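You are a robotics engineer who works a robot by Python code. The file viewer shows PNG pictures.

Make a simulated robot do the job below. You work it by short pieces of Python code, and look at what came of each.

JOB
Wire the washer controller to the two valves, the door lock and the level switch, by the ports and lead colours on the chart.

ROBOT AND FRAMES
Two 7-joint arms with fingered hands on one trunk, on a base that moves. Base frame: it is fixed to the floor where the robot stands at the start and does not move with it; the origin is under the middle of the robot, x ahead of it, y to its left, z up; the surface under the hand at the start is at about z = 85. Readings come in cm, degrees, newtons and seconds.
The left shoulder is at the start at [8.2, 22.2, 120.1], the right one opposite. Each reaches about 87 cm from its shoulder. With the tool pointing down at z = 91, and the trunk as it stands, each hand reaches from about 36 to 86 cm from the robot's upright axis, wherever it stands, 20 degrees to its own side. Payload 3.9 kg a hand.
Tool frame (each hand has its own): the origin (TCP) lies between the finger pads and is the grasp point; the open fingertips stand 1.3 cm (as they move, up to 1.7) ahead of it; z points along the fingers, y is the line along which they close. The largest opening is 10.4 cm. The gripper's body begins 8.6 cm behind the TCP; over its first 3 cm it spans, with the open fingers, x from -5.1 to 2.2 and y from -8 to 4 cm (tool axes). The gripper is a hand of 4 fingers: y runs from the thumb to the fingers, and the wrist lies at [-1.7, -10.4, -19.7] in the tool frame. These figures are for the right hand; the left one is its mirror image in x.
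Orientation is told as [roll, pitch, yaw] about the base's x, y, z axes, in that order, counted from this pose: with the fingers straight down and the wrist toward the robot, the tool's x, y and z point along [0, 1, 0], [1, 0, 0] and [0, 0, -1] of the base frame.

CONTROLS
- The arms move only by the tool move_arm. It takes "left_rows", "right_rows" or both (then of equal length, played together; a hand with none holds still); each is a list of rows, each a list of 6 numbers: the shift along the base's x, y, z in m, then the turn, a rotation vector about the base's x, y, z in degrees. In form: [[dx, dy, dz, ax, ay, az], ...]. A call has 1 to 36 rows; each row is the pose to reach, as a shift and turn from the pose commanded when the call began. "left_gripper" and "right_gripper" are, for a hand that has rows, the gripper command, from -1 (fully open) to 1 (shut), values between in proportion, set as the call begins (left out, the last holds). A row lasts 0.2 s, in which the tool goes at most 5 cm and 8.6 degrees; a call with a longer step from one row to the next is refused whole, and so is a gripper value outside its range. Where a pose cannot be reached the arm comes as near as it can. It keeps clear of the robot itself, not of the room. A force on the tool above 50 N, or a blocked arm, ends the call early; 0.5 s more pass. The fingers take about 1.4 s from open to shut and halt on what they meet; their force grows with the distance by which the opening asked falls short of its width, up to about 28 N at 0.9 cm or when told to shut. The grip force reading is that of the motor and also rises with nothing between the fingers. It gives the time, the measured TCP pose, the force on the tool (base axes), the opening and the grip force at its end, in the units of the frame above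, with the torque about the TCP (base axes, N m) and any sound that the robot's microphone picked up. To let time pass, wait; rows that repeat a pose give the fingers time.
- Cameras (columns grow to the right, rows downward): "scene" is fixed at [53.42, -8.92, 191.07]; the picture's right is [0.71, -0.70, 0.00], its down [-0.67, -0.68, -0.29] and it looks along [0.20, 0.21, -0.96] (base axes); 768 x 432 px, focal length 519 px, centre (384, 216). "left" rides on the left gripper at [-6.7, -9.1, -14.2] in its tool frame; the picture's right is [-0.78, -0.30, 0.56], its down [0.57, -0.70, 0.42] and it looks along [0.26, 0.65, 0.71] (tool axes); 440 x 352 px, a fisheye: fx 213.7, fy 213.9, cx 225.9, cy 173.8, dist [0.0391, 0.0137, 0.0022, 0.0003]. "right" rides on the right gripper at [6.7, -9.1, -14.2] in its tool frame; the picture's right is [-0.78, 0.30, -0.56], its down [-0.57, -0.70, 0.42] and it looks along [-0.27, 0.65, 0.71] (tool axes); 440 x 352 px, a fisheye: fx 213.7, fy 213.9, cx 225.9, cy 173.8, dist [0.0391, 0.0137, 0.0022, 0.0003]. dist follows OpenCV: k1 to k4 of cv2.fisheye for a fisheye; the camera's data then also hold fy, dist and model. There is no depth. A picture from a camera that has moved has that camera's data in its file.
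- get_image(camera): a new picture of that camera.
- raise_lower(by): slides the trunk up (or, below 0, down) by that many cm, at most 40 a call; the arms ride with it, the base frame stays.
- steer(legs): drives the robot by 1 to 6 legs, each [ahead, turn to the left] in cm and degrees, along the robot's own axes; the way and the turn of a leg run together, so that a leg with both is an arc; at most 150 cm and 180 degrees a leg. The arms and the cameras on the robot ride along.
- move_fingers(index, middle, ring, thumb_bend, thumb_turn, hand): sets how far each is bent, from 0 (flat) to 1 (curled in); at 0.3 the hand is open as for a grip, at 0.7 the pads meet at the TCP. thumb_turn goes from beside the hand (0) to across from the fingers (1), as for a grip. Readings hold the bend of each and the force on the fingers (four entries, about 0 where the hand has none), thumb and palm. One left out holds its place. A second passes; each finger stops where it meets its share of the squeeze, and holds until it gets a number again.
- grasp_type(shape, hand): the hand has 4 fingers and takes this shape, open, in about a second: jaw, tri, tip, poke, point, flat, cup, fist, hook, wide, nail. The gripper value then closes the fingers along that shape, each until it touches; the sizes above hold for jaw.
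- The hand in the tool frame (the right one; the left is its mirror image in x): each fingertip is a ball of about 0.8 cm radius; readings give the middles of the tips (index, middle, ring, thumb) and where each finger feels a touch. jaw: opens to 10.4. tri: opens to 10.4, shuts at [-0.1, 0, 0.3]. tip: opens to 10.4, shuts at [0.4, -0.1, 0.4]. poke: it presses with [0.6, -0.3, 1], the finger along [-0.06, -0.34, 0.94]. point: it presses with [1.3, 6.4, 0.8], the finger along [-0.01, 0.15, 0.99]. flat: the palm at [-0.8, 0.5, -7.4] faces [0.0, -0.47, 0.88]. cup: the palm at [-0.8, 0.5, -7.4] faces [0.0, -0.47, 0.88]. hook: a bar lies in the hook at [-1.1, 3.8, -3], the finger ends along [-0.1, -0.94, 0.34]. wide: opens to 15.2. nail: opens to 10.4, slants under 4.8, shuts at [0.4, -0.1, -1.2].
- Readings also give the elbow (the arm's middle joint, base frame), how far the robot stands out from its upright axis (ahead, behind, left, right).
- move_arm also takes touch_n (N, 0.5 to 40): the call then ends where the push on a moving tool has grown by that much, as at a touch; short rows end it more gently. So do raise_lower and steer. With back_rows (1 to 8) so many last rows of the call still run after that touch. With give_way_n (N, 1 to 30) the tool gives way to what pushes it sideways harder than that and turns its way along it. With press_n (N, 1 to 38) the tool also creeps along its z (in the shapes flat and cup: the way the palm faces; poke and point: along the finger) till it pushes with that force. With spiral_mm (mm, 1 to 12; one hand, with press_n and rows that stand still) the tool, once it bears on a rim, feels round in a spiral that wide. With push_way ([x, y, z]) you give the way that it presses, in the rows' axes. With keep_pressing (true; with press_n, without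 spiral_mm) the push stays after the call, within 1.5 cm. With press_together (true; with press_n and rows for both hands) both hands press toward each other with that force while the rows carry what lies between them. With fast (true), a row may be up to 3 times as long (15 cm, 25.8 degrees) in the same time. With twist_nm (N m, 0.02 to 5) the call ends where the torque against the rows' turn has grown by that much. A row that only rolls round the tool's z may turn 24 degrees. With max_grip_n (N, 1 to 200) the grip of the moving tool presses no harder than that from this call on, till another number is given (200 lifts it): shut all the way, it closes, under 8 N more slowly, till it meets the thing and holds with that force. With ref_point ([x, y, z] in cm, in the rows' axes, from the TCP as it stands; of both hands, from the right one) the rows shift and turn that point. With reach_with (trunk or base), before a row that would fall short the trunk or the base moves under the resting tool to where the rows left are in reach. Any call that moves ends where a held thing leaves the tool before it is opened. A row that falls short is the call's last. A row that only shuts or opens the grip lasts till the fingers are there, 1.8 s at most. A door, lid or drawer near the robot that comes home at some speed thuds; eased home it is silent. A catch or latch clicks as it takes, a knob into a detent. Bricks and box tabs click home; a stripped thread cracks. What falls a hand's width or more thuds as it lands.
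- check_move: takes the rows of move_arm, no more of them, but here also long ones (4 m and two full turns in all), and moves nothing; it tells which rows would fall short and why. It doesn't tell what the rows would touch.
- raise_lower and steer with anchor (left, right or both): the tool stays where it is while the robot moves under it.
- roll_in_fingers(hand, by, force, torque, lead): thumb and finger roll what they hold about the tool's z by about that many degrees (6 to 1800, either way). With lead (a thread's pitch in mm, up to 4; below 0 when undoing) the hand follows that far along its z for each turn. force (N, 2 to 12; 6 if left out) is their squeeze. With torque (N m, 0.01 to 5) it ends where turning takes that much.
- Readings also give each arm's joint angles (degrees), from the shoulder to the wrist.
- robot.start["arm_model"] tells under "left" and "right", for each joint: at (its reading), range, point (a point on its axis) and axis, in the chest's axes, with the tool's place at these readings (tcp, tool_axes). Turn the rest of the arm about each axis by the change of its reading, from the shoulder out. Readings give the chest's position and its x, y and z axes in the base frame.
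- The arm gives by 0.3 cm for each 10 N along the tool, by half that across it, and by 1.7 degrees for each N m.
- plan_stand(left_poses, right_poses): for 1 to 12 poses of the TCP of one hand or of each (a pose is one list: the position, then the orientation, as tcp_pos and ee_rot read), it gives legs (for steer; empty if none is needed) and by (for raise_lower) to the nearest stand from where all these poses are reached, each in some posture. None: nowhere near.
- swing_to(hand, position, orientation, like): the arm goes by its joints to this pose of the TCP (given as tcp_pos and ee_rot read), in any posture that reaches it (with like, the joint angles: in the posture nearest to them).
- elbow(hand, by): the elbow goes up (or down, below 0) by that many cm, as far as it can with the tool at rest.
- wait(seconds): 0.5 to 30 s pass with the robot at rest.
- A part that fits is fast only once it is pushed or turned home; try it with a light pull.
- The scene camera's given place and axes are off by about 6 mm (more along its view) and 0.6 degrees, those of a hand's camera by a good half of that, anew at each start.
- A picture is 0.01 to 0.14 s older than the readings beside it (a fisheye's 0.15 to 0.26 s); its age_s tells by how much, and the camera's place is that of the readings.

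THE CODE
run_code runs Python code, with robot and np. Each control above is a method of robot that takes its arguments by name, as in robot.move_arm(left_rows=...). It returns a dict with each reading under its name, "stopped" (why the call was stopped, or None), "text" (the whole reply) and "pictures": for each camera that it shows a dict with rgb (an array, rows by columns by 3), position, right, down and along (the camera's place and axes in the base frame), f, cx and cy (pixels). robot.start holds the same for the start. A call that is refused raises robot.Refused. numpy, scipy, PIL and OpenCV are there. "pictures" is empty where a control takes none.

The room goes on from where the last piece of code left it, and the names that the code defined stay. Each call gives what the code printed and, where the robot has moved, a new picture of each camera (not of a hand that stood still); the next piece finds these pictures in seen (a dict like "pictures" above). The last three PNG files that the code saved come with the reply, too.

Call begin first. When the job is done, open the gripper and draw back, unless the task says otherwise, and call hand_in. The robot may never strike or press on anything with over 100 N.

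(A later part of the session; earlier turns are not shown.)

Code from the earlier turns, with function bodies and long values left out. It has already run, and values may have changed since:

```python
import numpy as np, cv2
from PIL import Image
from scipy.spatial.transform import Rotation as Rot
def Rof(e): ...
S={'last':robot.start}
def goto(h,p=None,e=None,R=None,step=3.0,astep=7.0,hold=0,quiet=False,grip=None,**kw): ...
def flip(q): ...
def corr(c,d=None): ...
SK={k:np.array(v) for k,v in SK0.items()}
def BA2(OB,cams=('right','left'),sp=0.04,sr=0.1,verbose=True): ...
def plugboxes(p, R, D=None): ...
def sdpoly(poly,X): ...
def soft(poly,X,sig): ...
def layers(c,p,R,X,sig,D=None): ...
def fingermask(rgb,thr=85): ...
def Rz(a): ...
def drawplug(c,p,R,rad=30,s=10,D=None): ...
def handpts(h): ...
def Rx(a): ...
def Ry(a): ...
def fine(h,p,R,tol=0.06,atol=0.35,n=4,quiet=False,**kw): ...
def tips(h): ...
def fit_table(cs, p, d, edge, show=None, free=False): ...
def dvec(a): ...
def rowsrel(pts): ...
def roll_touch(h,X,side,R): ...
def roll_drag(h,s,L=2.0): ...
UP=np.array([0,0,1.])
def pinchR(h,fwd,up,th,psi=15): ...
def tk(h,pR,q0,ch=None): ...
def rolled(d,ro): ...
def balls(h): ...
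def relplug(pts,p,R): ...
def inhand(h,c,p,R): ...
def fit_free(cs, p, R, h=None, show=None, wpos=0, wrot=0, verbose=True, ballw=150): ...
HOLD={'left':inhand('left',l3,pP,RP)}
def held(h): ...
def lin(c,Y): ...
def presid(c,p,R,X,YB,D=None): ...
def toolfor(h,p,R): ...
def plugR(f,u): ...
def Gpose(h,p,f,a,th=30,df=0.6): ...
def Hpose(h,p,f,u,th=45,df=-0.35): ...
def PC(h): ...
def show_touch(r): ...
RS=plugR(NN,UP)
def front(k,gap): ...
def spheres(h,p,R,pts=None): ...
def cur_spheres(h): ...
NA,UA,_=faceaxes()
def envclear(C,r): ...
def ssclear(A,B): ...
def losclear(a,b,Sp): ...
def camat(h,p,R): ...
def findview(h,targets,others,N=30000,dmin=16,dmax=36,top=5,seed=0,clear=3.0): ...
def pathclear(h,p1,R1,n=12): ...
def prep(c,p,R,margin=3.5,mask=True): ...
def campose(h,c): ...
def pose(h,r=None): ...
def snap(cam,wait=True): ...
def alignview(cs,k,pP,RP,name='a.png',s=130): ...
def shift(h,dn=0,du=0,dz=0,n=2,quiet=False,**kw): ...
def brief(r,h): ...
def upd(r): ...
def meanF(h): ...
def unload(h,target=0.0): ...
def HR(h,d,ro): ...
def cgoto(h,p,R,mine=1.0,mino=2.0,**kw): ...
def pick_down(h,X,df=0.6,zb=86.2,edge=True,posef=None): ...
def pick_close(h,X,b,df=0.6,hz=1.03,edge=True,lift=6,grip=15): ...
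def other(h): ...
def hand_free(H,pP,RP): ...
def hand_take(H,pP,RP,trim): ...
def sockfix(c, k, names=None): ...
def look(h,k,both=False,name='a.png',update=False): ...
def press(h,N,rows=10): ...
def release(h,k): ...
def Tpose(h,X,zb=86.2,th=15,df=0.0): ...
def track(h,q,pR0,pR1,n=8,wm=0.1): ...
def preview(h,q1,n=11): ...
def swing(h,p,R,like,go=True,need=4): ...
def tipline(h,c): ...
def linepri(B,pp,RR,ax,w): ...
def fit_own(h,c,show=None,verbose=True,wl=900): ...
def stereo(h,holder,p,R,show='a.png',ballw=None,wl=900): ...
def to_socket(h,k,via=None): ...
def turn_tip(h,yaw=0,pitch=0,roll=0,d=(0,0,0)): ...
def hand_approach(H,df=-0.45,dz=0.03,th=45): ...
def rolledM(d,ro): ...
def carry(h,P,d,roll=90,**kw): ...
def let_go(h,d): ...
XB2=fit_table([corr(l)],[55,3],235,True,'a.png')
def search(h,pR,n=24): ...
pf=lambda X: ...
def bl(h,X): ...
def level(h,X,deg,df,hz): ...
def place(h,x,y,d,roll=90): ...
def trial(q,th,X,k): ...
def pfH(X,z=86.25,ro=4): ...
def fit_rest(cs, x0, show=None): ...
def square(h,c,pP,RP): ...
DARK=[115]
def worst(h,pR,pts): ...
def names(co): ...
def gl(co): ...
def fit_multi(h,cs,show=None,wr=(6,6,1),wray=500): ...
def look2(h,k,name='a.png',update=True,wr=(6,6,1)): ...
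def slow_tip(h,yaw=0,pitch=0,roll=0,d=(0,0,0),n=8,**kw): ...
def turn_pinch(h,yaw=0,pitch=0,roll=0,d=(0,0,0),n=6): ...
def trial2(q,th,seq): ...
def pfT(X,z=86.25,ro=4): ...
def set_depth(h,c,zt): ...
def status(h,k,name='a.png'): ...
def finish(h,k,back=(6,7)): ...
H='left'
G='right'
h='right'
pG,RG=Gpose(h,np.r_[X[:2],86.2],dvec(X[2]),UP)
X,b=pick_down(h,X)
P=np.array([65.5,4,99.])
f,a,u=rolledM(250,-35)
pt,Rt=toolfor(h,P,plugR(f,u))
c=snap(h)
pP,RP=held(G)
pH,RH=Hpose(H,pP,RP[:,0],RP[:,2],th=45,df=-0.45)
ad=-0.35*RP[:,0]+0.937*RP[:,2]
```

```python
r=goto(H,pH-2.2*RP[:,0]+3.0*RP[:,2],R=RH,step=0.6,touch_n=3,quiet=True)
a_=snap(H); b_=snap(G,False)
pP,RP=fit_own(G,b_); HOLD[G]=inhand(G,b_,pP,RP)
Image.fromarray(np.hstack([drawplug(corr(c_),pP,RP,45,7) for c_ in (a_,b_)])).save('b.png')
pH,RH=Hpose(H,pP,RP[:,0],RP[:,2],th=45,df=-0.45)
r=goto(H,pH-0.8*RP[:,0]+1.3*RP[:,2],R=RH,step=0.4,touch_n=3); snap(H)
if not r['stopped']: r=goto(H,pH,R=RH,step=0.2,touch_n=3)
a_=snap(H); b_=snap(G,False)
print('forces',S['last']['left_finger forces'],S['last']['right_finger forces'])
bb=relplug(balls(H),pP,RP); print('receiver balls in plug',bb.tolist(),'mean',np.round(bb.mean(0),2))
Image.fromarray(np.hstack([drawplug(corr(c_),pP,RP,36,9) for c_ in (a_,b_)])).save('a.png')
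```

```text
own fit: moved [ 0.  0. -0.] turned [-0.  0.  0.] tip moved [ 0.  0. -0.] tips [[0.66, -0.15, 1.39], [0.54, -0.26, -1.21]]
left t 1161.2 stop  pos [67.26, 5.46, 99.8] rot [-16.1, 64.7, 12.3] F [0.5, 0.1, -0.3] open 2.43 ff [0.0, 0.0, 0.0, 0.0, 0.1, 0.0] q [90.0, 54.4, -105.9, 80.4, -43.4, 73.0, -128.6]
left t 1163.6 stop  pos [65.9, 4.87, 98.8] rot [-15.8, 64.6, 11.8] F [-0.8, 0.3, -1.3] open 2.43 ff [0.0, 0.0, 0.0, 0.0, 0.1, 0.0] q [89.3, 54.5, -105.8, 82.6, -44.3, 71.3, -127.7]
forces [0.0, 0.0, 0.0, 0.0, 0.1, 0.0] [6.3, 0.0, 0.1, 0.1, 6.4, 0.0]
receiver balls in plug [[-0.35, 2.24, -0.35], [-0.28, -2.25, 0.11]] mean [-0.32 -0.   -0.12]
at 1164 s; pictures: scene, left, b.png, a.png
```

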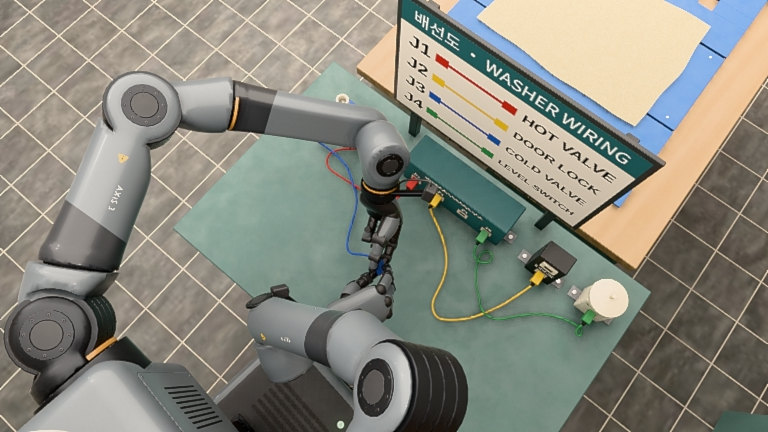

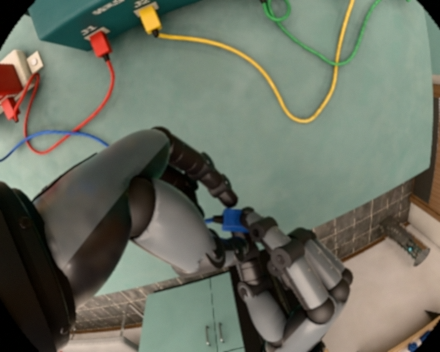

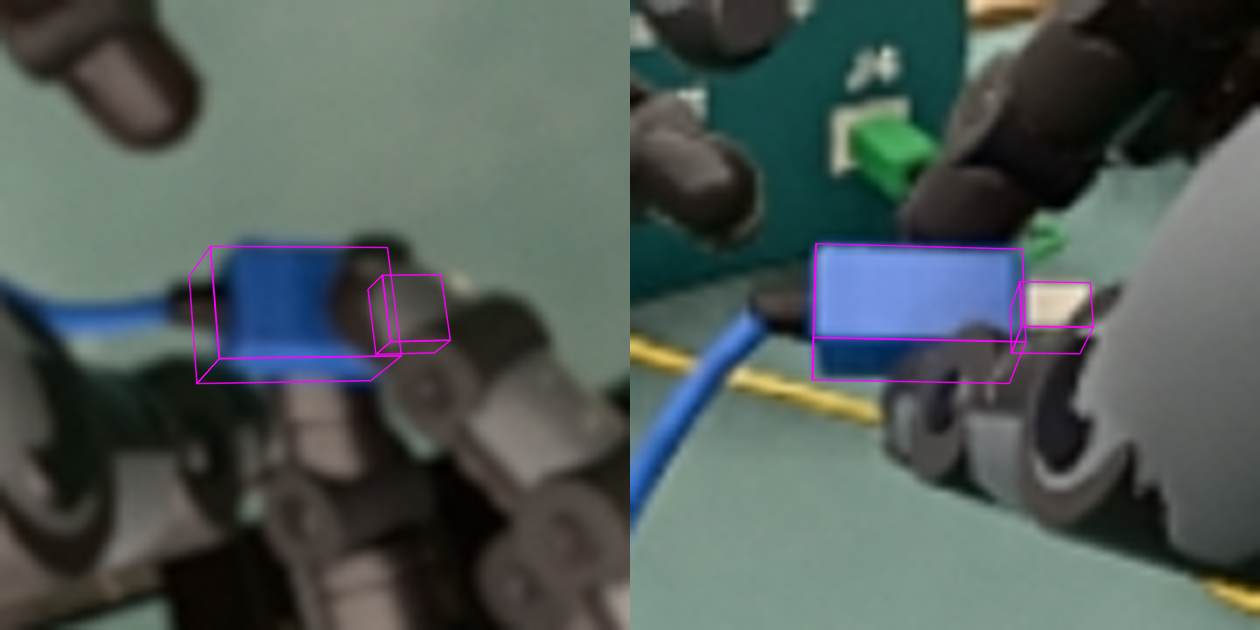

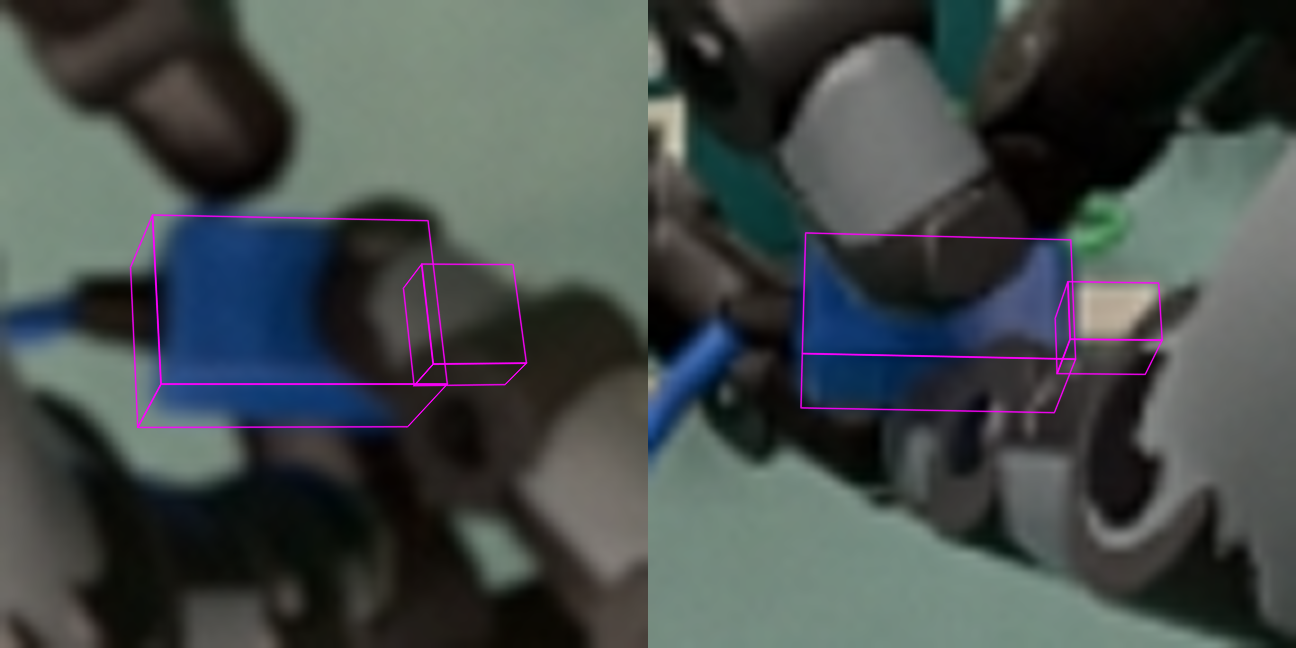

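```python
d=RP@np.array([0.0,0.03,0.13])
upd(robot.move_arm(left_rows=rowsrel([d/2,d])))
r=upd(robot.move_arm(left_rows=[[0]*6]*8,left_gripper=1,max_grip_n=16)); show_touch(r)
a_=snap(H); b_=snap(G,False); bb=relplug(balls(H),pP,RP); print(bb.tolist())
Image.fromarray(np.hstack([drawplug(corr(c_),pP,RP,36,9) for c_ in (a_,b_)])).save('b.png')
ff=S['last']['left_finger forces']
if ff[0]>8 and ff[4]>8 and 2.5<abs(bb[0,1]-bb[1,1])<3.0 and abs(bb[:,2]).max()<0.4:
    DARK[0]=75; pP,RP=hand_free(H,pP+0.15*RP[:,0],RP)
```

```text
left_mean force: [0.1, -0.69, -0.03]
   left_opening: 0.94
   left_grip_force: 7.6
   left_finger forces: [8.3, 0.0, 0.0, 0.1, 7.4, 0.1]
   left_fingertips: [[-0.84, 1.06, 0.42], [1.08, -0.32, -5.69], [2.98, -0.46, -6.41], [0.04, -1.58, 0.32]]
   left_touch: [[-0.62, 0.69, 0.4], -, -, [-0.21, -1.01, 0.38]]
   right_mean force: [-0.06, 0.52, 0.72]
   right_opening: 1.02
   right_grip_force: 6.9
   right_finger forces: [6.9, 0.0, 0.1, 0.0, 6.2, 0.0]
   right_fingertips: [[0.75, 1.18, 0.43], [-1.18, -0.35, -5.71], [-3.04, -0.46, -6.48], [0.01, -1.17, 0.15]]
   right_touch: [[0.59, 0.5, 0.4], -, -, [0.2, -0.65, 0.12]]
[[-0.23, 1.37, 0.17], [-0.35, -1.41, 0.19]]
at 1168 s; pictures: scene, right, left, b.png
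```

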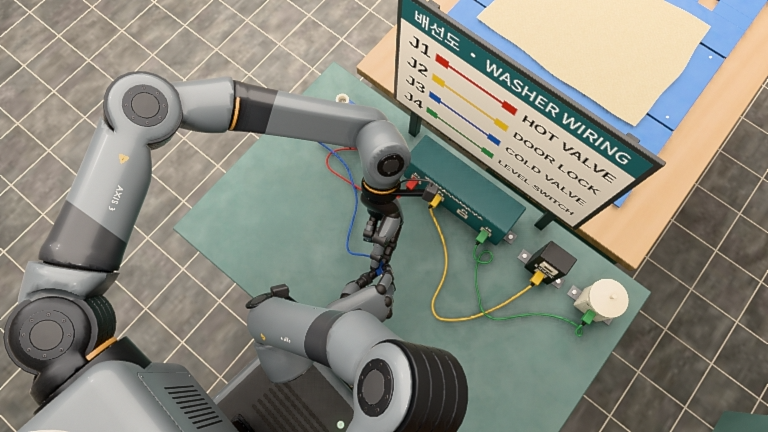

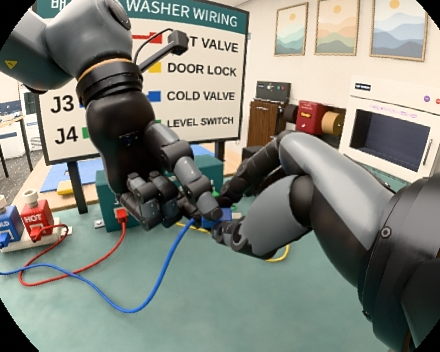

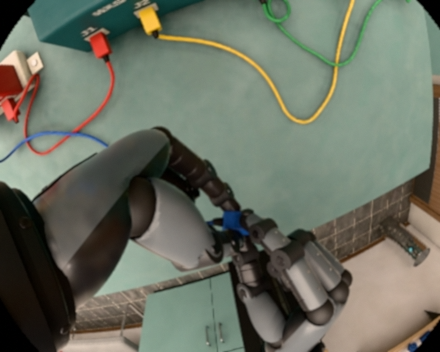

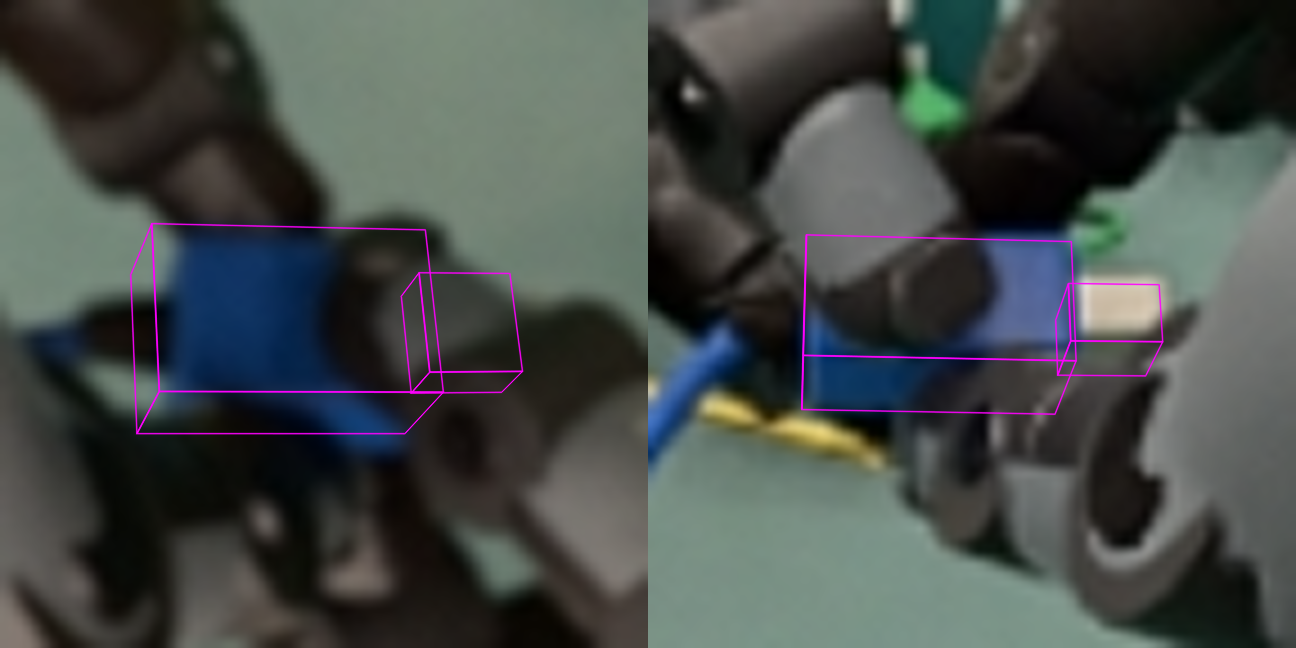

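```python
DARK[0]=75; pP,RP=hand_free(H,pP+0.15*RP[:,0],RP)
pn,Rn=Hpose(H,[0,0,0],[1,0,0],UP,th=45,df=-0.45); print('rel nominal',np.round(pn+Rn@HOLD[H][0],2),np.round(Rot.from_matrix(Rn@HOLD[H][1]).as_euler('ZYX',degrees=True),1))
```

```text
None [8.0, 0.1, 0.0, 0.0, 7.9, 0.0]
stereo moved [ 0.05 -0.17  0.17] [-0.6 -2.7 -3.2] p [65.66  3.77 99.05] ypr [-109.7   -2.9  -56.8] tips [[-0.52, 1.46, 0.01], [-0.42, -1.38, 0.01]]
[7.5, 0.1, 0.0, 0.1, 7.4, 0.1]
tips in plug [[-0.52, 1.46, 0.01], [-0.42, -1.38, 0.01]]
rel nominal [ 0.12 -0.31  0.07] [-3.2 -3.  -0.6]
at 1173 s; pictures: scene, right, a.png
```

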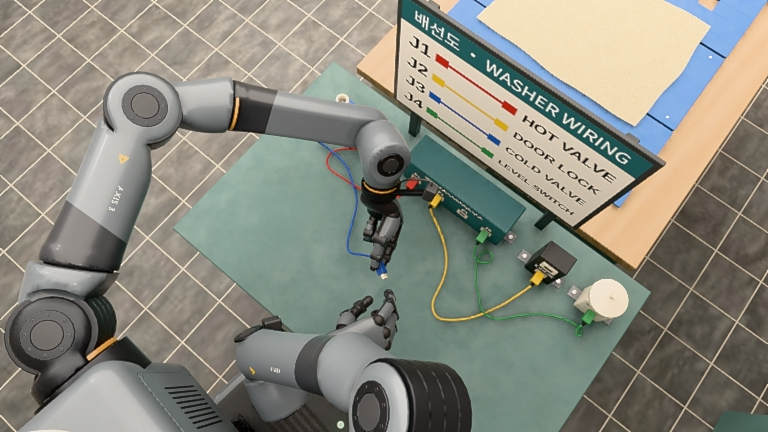

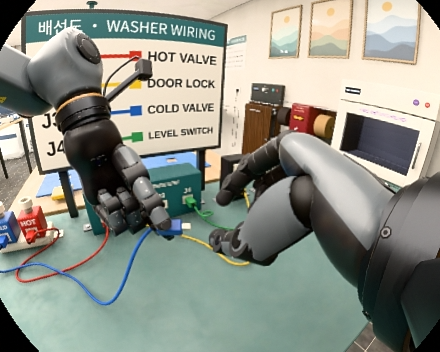

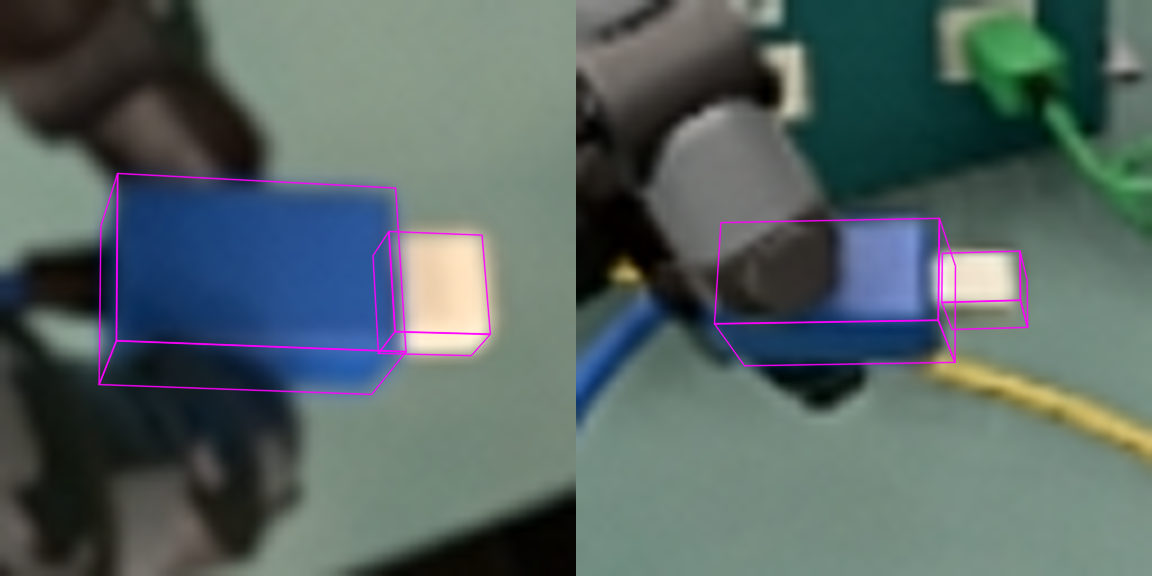

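```python
p0,Rc=pose('right'); cgoto('right',[66,-16,102],Rc,step=2)
q=np.array(S['last']['right_joint angles'])
for P_,e_ in (([66,-34,108],[25,0,-45]),([68,-36,108],[20,10,-50]),([70,-38,106],[20,0,-60])):
    qq,e,m,pts=track('right',q,pose('right'),(np.array(P_,float),Rof(e_)),wm=0.05); print(P_,'e%.1f m%.0f'%(e,m),np.round(qq),worst('right',(np.array(P_,float),Rof(e_)),pts))
h='left'; q=np.array(S['last']['left_joint angles']); prev=pose(h)
RT=(([68,10,100],Rz(262)@Rx(-25)),([71,12,98],Rz(295)),([75,7,97],Rz(335)),(front('J3',7)+[0,0,5],RS),(front('J3',0),RS),(front('J3',-0.9),Rz(10)@RS))
for P_,R_ in RT:
    pR=toolfor(h,P_,R_); q,e,m,pts=track(h,q,prev,pR,wm=0.05); prev=pR; print('e%.1f m%.0f'%(e,m),np.round(q).astype(int).tolist(),worst(h,pR,pts))
```

```text
path clear: room 15.1 other arm 5.4 q [ 130.   32. -141.  143. -150.   88.   22.] m 1 e 0.0
right t 1175.0 stop  pos [66.07, -15.9, 101.89] rot [39.9, -23.9, -42.6] F [0.8, -0.6, 0.4] open 2.39 ff [0.0, 0.1, 0.0, 0.0, 0.0, 0.1] q [129.8, 32.2, -140.7, 143.1, -150.1, 88.0, 22.3]
[66, -34, 108] e7.4 m0 [ 104.  128. -106.  134. -113.   53.  -90.] room 21.6 (sphere 4/29 at [ 65. -33. 108.] r0.9)
[68, -36, 108] e5.7 m0 [ 106.  119. -108.  121. -101.   60.  -95.] room 21.6 (sphere 0/29 at [ 70. -36. 108.] r0.9)
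[70, -38, 106] e3.0 m0 [ 108.  113. -112.  124. -119.   64.  -73.] room 19.6 (sphere 4/29 at [ 69. -37. 106.] r0.9)
e0.0 m36 [77, 82, -89, 108, -72, 46, -116] room 13.1 (sphere 0/29 at [70. 10. 99.] r0.9)
e0.0 m13 [70, 83, -80, 131, -141, 55, -36] room 11.8 (sphere 9/29 at [69. 18. 99.] r1.6)
e0.0 m14 [86, 46, -90, 110, -132, 94, 4] room 10.2 (sphere 0/29 at [75.  9. 97.] r0.9)
e0.0 m19 [98, 13, -105, 67, -102, 96, 24] room 7.7 (sphere 9/29 at [71.  1. 95.] r1.6)
e0.0 m20 [91, 3, -109, 42, -104, 88, 11] room 1.8 (sphere 4/29 at [84.  0. 89.] r0.9)
e0.0 m15 [85, -8, -104, 18, -106, 93, 6] room 0.7 (sphere 4/29 at [85.  0. 89.] r0.9)
at 1175 s; pictures: scene, right
```

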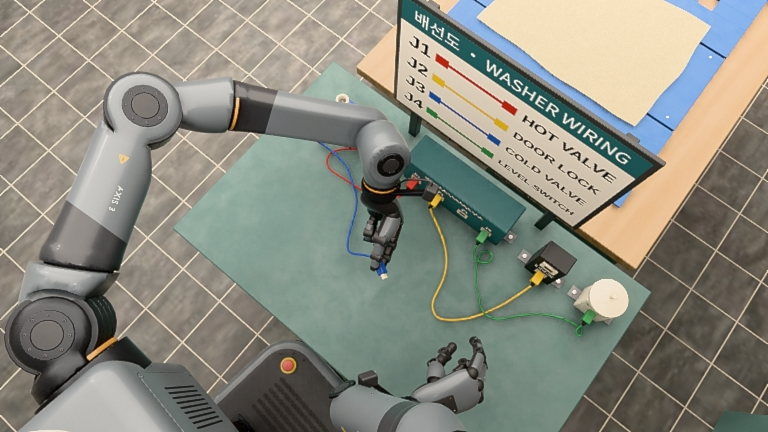

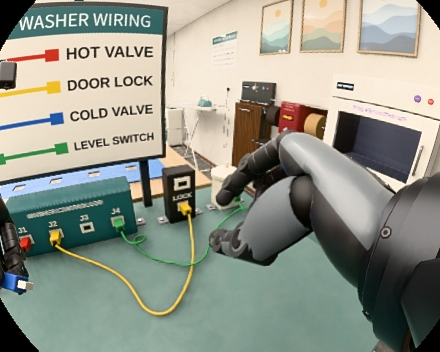

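```python
swing('right',np.array([63,-38,105.]),Rof([20,10,-50]),[99,132,-109,130,-104,54,-99]); S['cp']={}
h='left'
for P_,R_ in RT[:4]:
    pt,Rt=toolfor(h,P_,R_); r=cgoto(h,pt,Rt,step=1.2,astep=4)
    if r['stopped']: break
DARK[0]=105
c=snap(h); HOLD[h]=fit_multi(h,[c],'a.png',wr=(4,6,1)); print(relplug(tipline(h,c),*held(h)).tolist(),np.round(Rot.from_matrix(held(h)[1]).as_euler('ZYX',degrees=True),1))
```

```text
ik 0.0 15 [ 72. 129. -84. 129. -97.  48. -98.]
swing path [[66, -16, 102], [64, -16, 97], [62, -17, 95], [63, -20, 97], [64, -27, 100], [63, -38, 105]] room 9.1 other 14.9
right t 1178.6 stop  pos [63.0, -37.99, 104.98] rot [20.1, 10.1, -50.0] F [0.5, -0.6, -0.1] open 2.39 ff [0.0, 0.1, 0.1, 0.0, 0.0, 0.1] q [68.4, 129.3, -80.4, 128.5, -96.0, 46.3, -97.0]
path clear: room 11.3 other arm 36.5 q [  92.   81. -107.  108.  -65.   39. -120.] m 36 e 0.0
left t 1180.9 stop  pos [68.07, 11.13, 99.95] rot [-33.1, 34.5, 11.1] F [0.7, -0.1, -0.1] open 0.9 ff [7.5, 0.1, 0.0, 0.0, 7.5, 0.0] q [91.5, 81.4, -107.6, 108.9, -64.4, 39.1, -119.8]
path clear: room 11.8 other arm 40.3 q [  95.   80. -107.  130. -142.   50.  -25.] m 14 e 0.0
left t 1183.4 stop  pos [70.76, 13.04, 97.95] rot [-40.9, 10.4, 40.6] F [-0.5, 0.3, 0.0] open 0.77 ff [7.1, 0.0, 0.0, 0.1, 7.3, 0.0] q [94.3, 79.8, -106.2, 130.3, -142.1, 50.2, -25.6]
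path clear: room 10.2 other arm 27.9 q [  90.   46.  -94.  110. -129.   91.    7.] m 24 e 0.0
left t 1186.1 stop  pos [74.13, 7.61, 96.97] rot [-40.7, 10.6, 81.2] F [-0.3, 0.0, 0.2] open 0.77 ff [7.2, 0.0, 0.0, 0.0, 7.2, 0.0] q [90.3, 45.6, -94.5, 109.6, -128.5, 91.0, 6.7]
path clear: room 7.7 other arm 16.7 q [  86.   15.  -88.   68. -121.  107.   20.] m 8 e 0.0
left t 1188.2 stop  pos [76.65, 0.4, 93.94] rot [-41.0, 10.9, 112.5] F [0.2, -0.2, -0.7] open 0.77 ff [7.1, 0.0, 0.0, 0.0, 7.1, 0.0] q [87.8, 15.0, -91.5, 68.4, -117.2, 104.4, 20.9]
multi moved [ 0.07 -0.02 -0.  ] turned [-3.  -0.1  0.6] rms 7.9
[[-0.58, 1.55, 0.05], [-0.5, -1.14, -0.09]] [ 7.  -0.4 -3.2]
at 1189 s; pictures: scene, right, left, a.png
```

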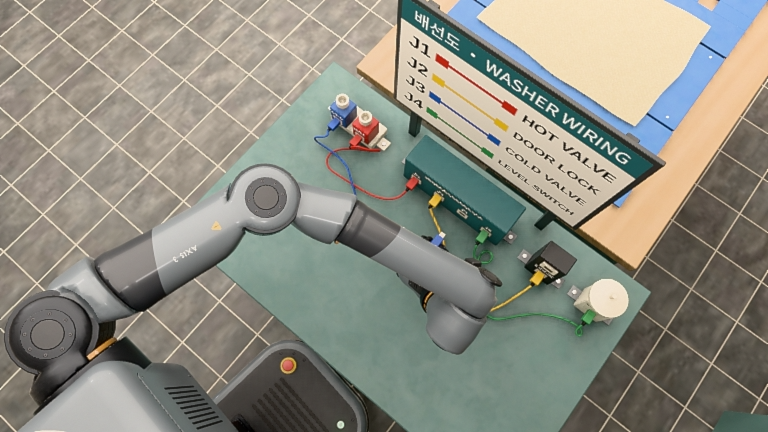

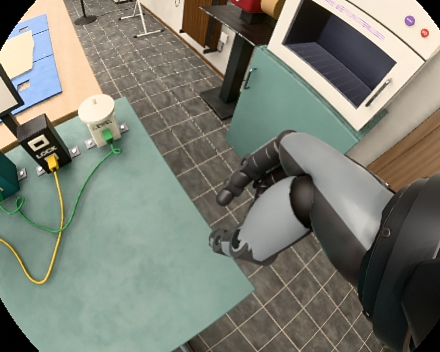

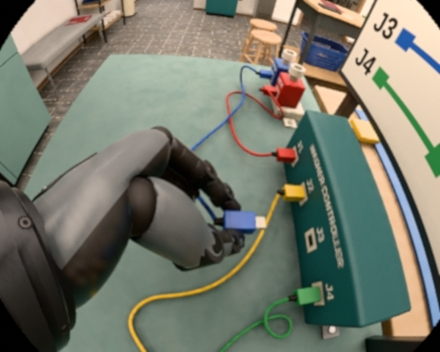

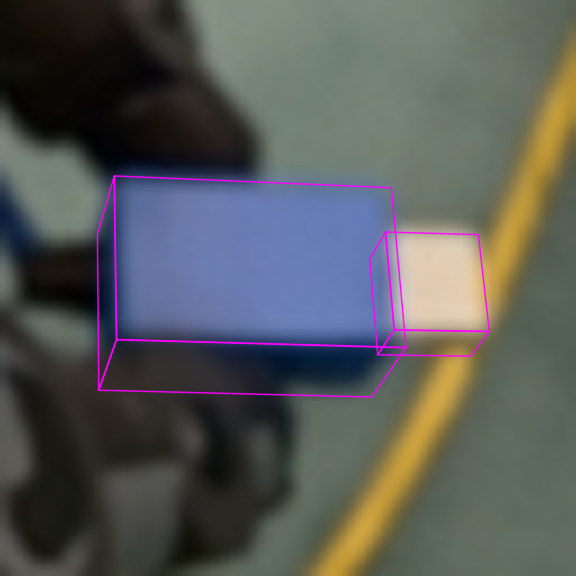

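```python
pR=toolfor(h,front('J3',-0.9),RS); C_,r_=spheres(h,*pR)
for k in ('J2','J4'):
    pts_=[SK[k]-NA*t for t in np.linspace(0.5,3.2,8)]
    print(k,round(min((np.linalg.norm(C_-p_,axis=1)-r_).min() for p_ in pts_)-1.0,1))
set_depth(h,c,0.05)
r=upd(robot.elbow(hand='left',by=2)); S['cp']={}; print(r['left_joint angles'])
pt,Rt=toolfor(h,front('J3',3.5),RS@Rx(-1)); cgoto(h,pt,Rt,step=0.8,astep=3,touch_n=4)
rel,ypr,_=look2(h,'J3','b.png')
slow_tip(h,yaw=-ypr[0],pitch=-ypr[1]*0.7,roll=-ypr[2]*0.6,d=(-1.4-rel[0],-rel[1],0.03-rel[2]),n=12)
rel,ypr,_=look2(h,'J3')
```

```text
J2 1.6
J4 1.1
tips [[-0.58, 1.46, 0.12], [-0.5, -1.23, -0.02]]
[91.4, 14.4, -96.6, 67.9, -111.7, 101.1, 22.3]
path clear: room 2.8 other arm 17.2 q [  86.    7. -100.   52. -115.   96.   15.] m 19 e 0.0
left t 1192.5 stop  pos [80.04, 0.97, 89.29] rot [-41.2, 8.6, 112.6] F [-0.1, -0.6, -0.2] open 0.88 ff [7.9, 0.0, 0.0, 0.0, 7.9, 0.1] q [86.7, 6.9, -99.5, 51.9, -114.8, 96.5, 15.2]
multi moved [-0.03 -0.05 -0.03] turned [-0.   0.5 -1.5] rms 7.1
tip n,u,z: by pose [-3.54 -0.11  0.06] by picture [-3.7  -0.18  0.04] ['J3'] ypr [-1.1  0.5 -1. ] tips [[-0.62, 1.39, 0.06], [-0.49, -1.37, 0.05]] [7.9, 0.0, 0.1, 0.1, 7.9, 0.0]
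left t 1195.4 stop  pos [82.35, 0.94, 89.2] rot [-41.8, 8.2, 113.3] F [-0.6, -0.4, -0.2] open 0.88 ff [7.8, 0.0, 0.0, 0.1, 8.0, 0.0] q [86.1, 3.1, -99.5, 42.3, -115.5, 95.2, 10.7]
   thumb [0.02, -1.67, 0.29]
multi moved [-0.  0. -0.] turned [ 0.9 -3.4 -1.6] rms 5.7
tip n,u,z: by pose [-1.43  0.24  0.28] by picture [-1.55  0.17  0.27] ['J3'] ypr [-1.6 -3.2  0.5] tips [[-0.65, 1.37, 0.08], [-0.45, -1.38, 0.1]] [7.9, 0.1, 0.0, 0.0, 7.9, 0.0]
at 1196 s; pictures: scene, left, b.png, a.png
```

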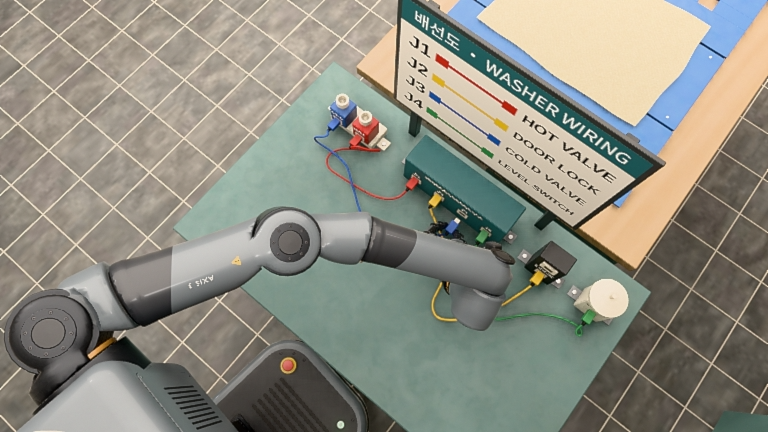

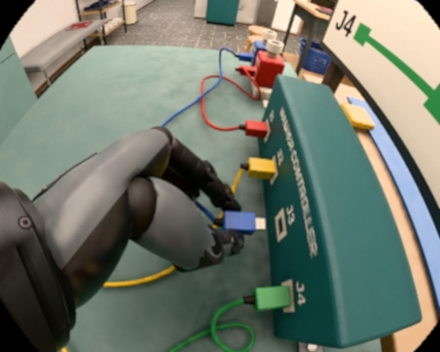

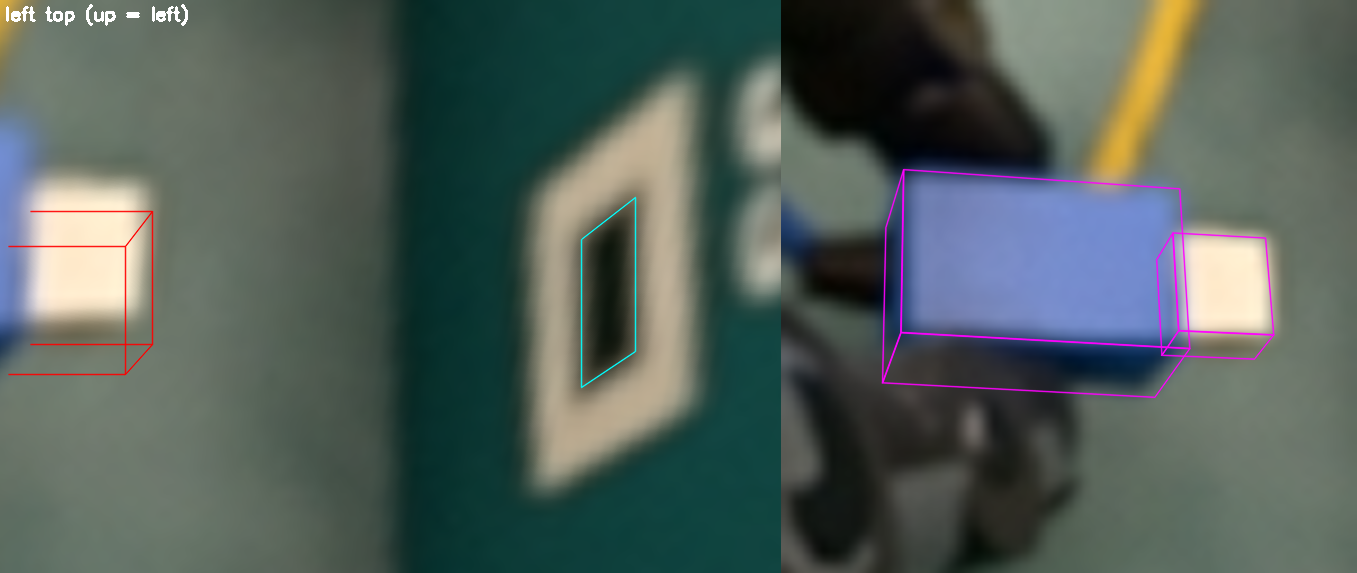

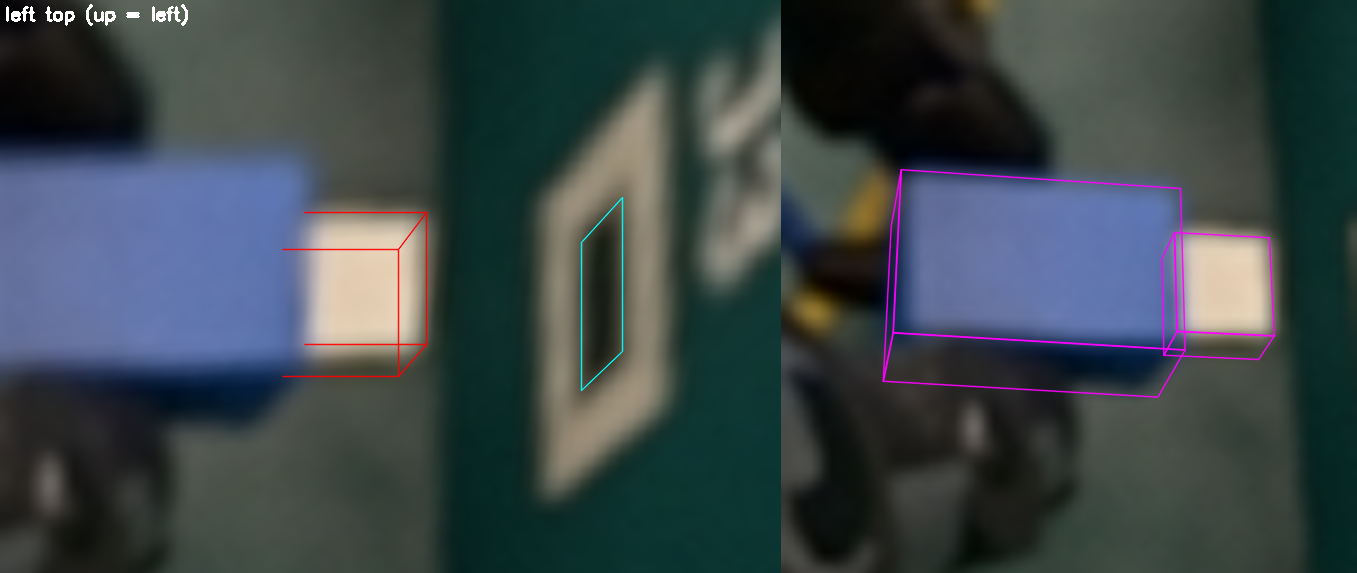

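```python
HOLD[h]=(HOLD[h][0],HOLD[h][1]@Ry(2.5))
slow_tip(h,yaw=1.0,d=(1.0,-0.05,-0.09),n=8)
c=snap(h); pP,RP=held(h); alignview([c],'J3',pP,RP,'a.png'); print([round((pP+RP[:,0]*2.18-SK['J3'])@v,2) for v in (NA,UA,UP)],np.round((balls(h)-SK['J3'])[:,2],2))
```

```text
left t 1197.8 stop  pos [83.47, 1.08, 89.15] rot [-41.6, 7.9, 114.5] F [0.0, -0.8, -0.9] open 0.77 ff [7.6, 0.0, 0.0, 0.1, 7.5, 0.0] q [85.5, 0.7, -99.2, 36.2, -115.7, 94.5, 8.1]
   thumb [0.02, -1.67, 0.29]
[np.float64(-0.21), np.float64(0.24), np.float64(0.12)] [0.16 0.16]
at 1198 s; pictures: scene, left, a.png
```

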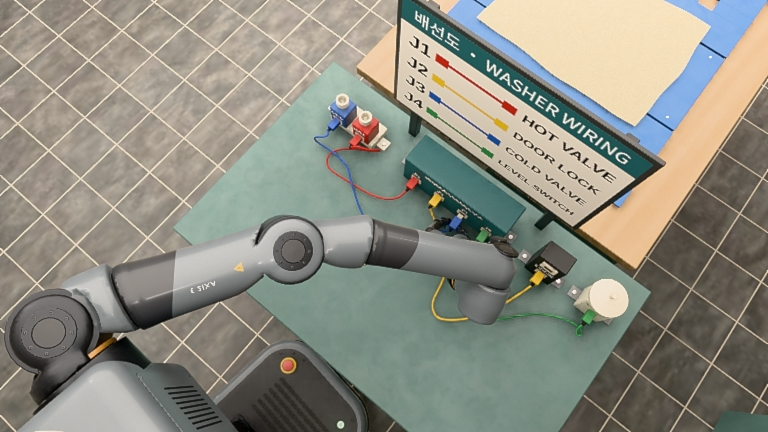

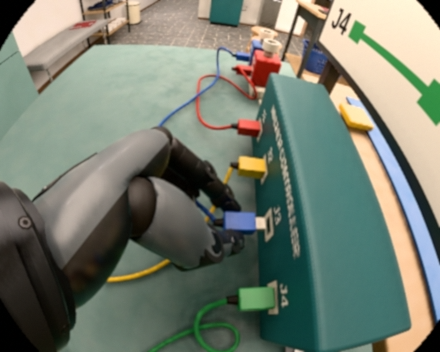

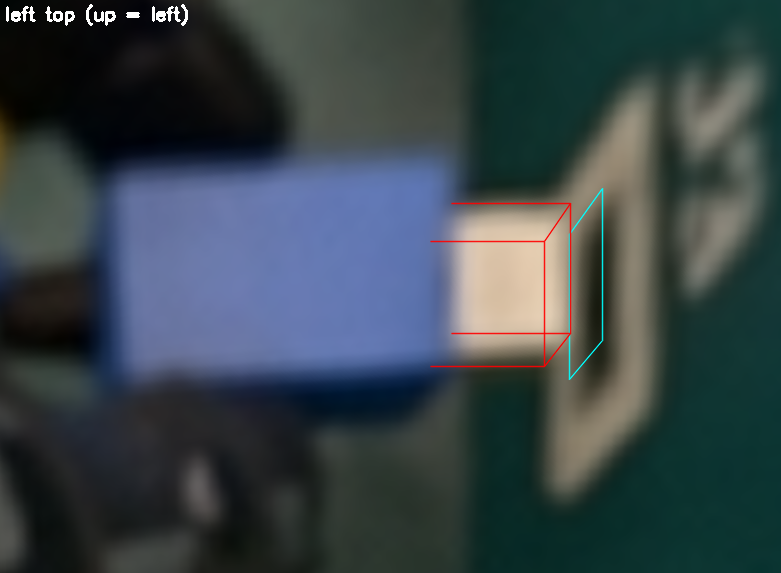

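```python
r=shift(h,1.0,0,-0.08,n=18,touch_n=3); print(r['left_fingertips'][3])
c=snap(h); pP,RP=held(h); alignview([c],'J3',pP,RP,'a.png'); print([round((pP+RP[:,0]*2.18-SK['J3'])@v,2) for v in (NA,UA,UP)],np.round((balls(h)-SK['J3'])[:,2],2))
```

```text
left t 1202.1 stop stopped in row 16 (left hand): the force on the tool changed by as much as was asked; the  pos [84.01, 1.05, 89.03] rot [-41.6, 7.9, 114.5] F [0.3, 1.3, -1.0] open 0.83 ff [13.5, 0.0, 0.1, 0.1, 13.5, 0.0] q [85.3, -0.5, -99.1, 33.4, -116.0, 93.8, 6.5]
[-0.02, -1.53, 0.26]
[np.float64(0.4), np.float64(0.24), np.float64(0.09)] [0.27 0.09]
at 1203 s; pictures: scene, left, a.png
```

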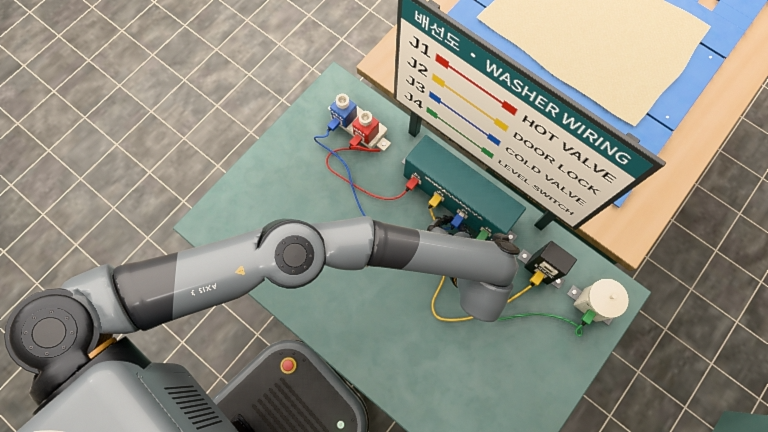

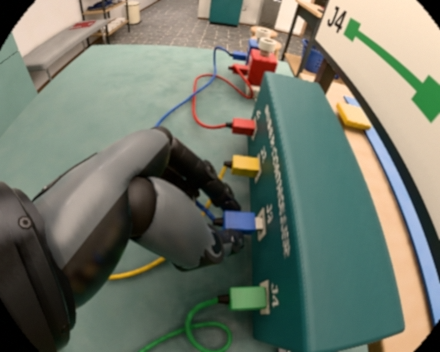

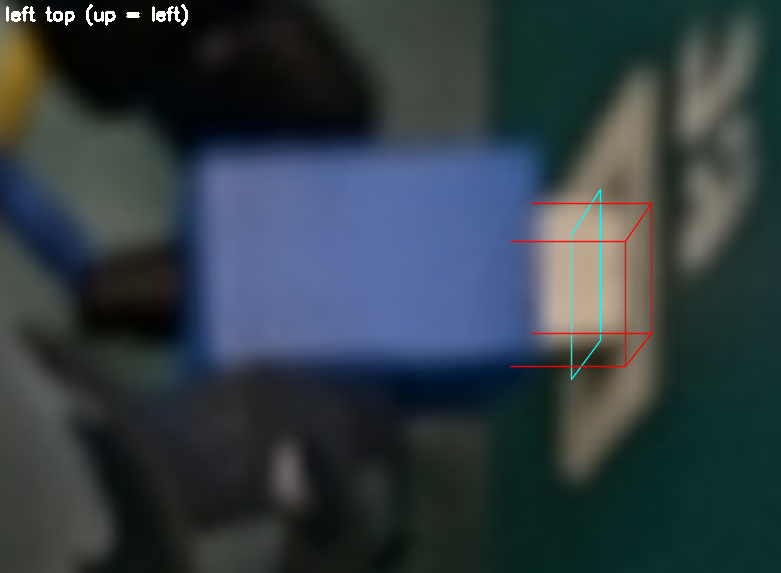

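```python
press(h,5,rows=6)
r=upd(robot.move_arm(left_rows=[[0]*6]*6,left_gripper=1,max_grip_n=22)); brief(r,h); print(r['left_fingertips'])
sn=press(h,12,rows=12); print(sn,S['last']['left_fingertips'])
status(h,'J3')
```

```text
left t 1204.0 stop  pos [84.34, 1.13, 89.13] rot [-41.6, 7.9, 114.5] F [-3.8, -0.8, -0.1] open 0.77 ff [15.8, 0.1, 0.0, 0.1, 15.1, 0.0] q [85.2, -1.1, -99.1, 31.9, -116.0, 93.5, 5.8]
left t 1205.3 stop  pos [84.35, 1.15, 89.12] rot [-41.6, 7.9, 114.6] F [-4.2, 0.8, -0.5] open 0.76 ff [21.9, 0.0, 0.0, 0.1, 21.0, 0.0] q [85.1, -1.1, -99.1, 31.9, -116.0, 93.5, 5.8]
[[-0.77, 0.97, 0.48], [1.09, -0.19, -5.82], [3.05, -0.36, -6.49], [0.1, -1.45, 0.19]]
left t 1207.9 stop  pos [84.51, 1.23, 89.23] rot [-41.5, 8.0, 114.7] F [-11.6, -0.7, 0.5] open 0.76 ff [23.9, 0.0, 0.0, 0.0, 22.5, 0.1] q [84.9, -2.1, -99.0, 29.4, -116.1, 93.0, 4.4]
False [[-0.82, 1.14, 0.5], [1.09, -0.19, -5.82], [3.05, -0.36, -6.49], [0.05, -1.24, 0.15]]
balls n,u,z [[-1.91, -1.31, 0.16], [-2.01, 1.25, 0.18]] F [-11.3  -0.9   0.1] [24.6, 0.0, 0.0, 0.0, 23.8, 0.0]
at 1209 s; pictures: scene, left, a.png
```

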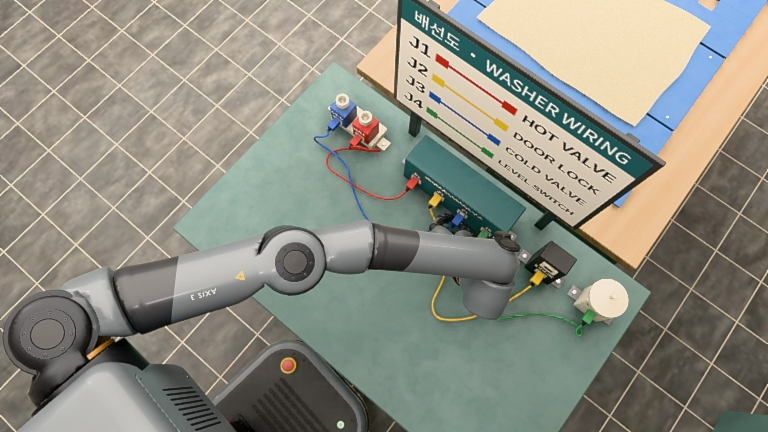

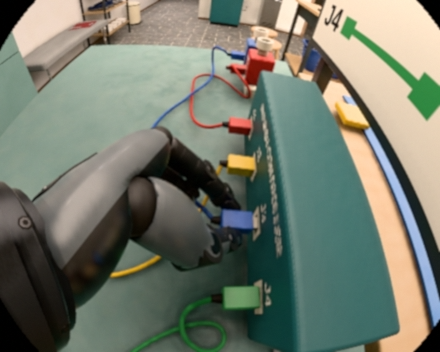

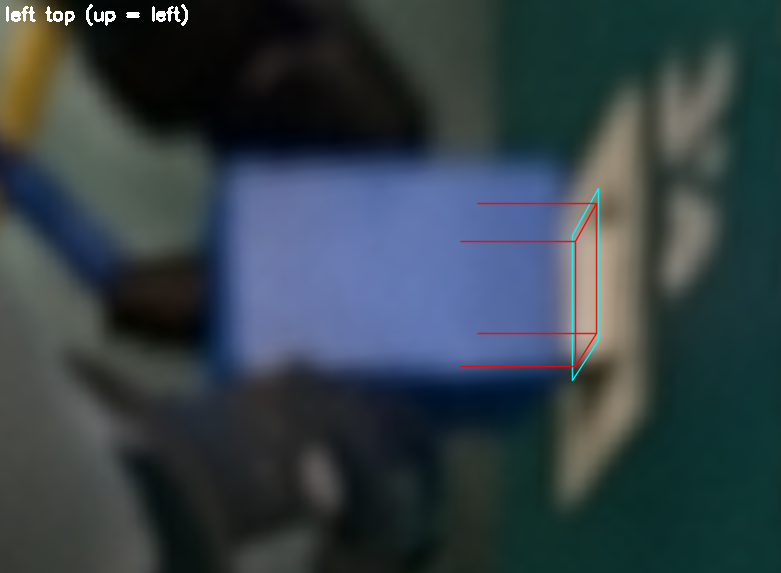

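```python
sn=press(h,16,rows=12)
status(h,'J3')
```

```text
!! 1211.8 heard: snap
left t 1211.8 stop  pos [84.92, 1.29, 89.02] rot [-41.4, 7.8, 114.6] F [-16.8, -0.5, -1.8] open 0.77 ff [25.3, 0.1, 0.1, 0.1, 23.3, 0.0] q [84.5, -3.7, -98.8, 25.9, -116.4, 92.2, 2.5]
   >> heard: snap
balls n,u,z [[-1.47, -1.29, 0.0], [-1.44, 1.32, 0.01]] F [-16.3  -2.5  -2.4] [25.5, 0.0, 0.0, 0.1, 23.2, 0.0]
at 1213 s; pictures: scene, left, a.png
```

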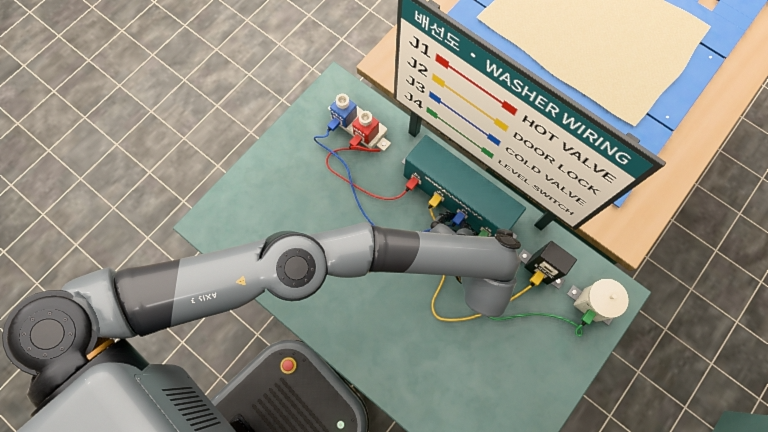

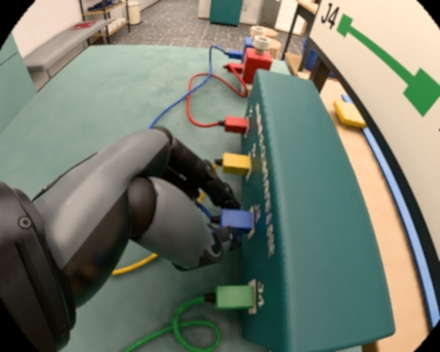

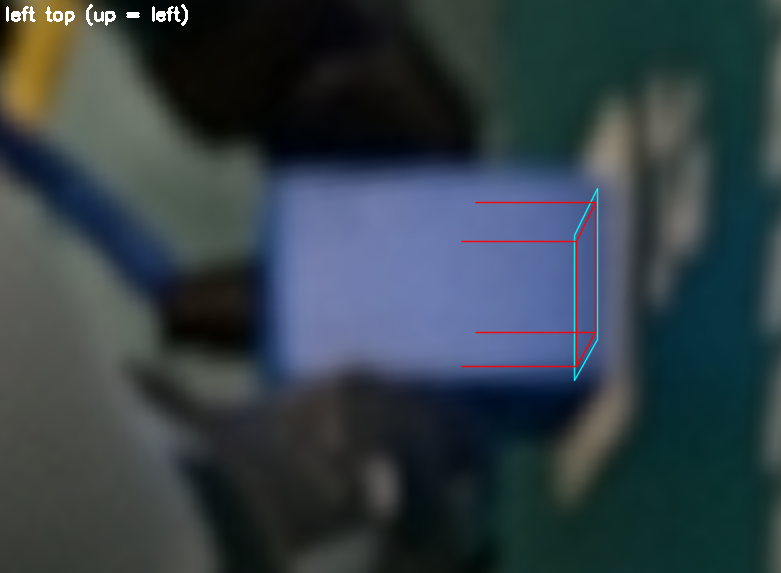

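```python
c=finish(h,'J3')
if c is not None: Image.fromarray(c['rgb']).resize((1320,1056),Image.LANCZOS).save('b.png')
```

```text
F n,u,z [-16.3  -2.6  -2.1] n 84.4
  F n,u,z [-12.7  -2.1  -2.6] n 84.39
  F n,u,z [-7.5 -1.2 -2.6] n 84.42
  F n,u,z [-2.2 -0.2 -2.7] n 84.39
  F n,u,z [-0.3  0.3 -2.1] n 84.37
  F n,u,z [ 1.6  0.5 -0.8] n 84.27
left t 1223.3 stop  pos [84.31, 1.15, 89.01] rot [-41.7, 8.0, 114.5] F [0.2, -0.3, 0.3] open 2.52 ff [0.0, 0.0, 0.0, 0.1, 0.0, 0.1] q [82.4, 0.1, -91.1, 33.7, -125.1, 96.0, 5.1]
left t 1224.9 stop  pos [83.14, 0.9, 91.57] rot [-41.7, 8.1, 114.5] F [-0.2, 0.3, -0.7] open 2.52 ff [0.1, 0.1, 0.0, 0.0, 0.1, 0.0] q [84.8, 4.5, -90.6, 42.4, -123.2, 99.8, 7.8]
left t 1226.3 stop  pos [79.35, 0.51, 94.45] rot [-41.8, 8.1, 114.5] F [-0.3, -0.1, 0.3] open 2.52 ff [0.0, 0.0, 0.0, 0.1, 0.0, 0.0] q [87.4, 10.9, -89.8, 57.9, -119.9, 106.1, 14.9]
at 1227 s; pictures: scene, left, a.png, b.png
```

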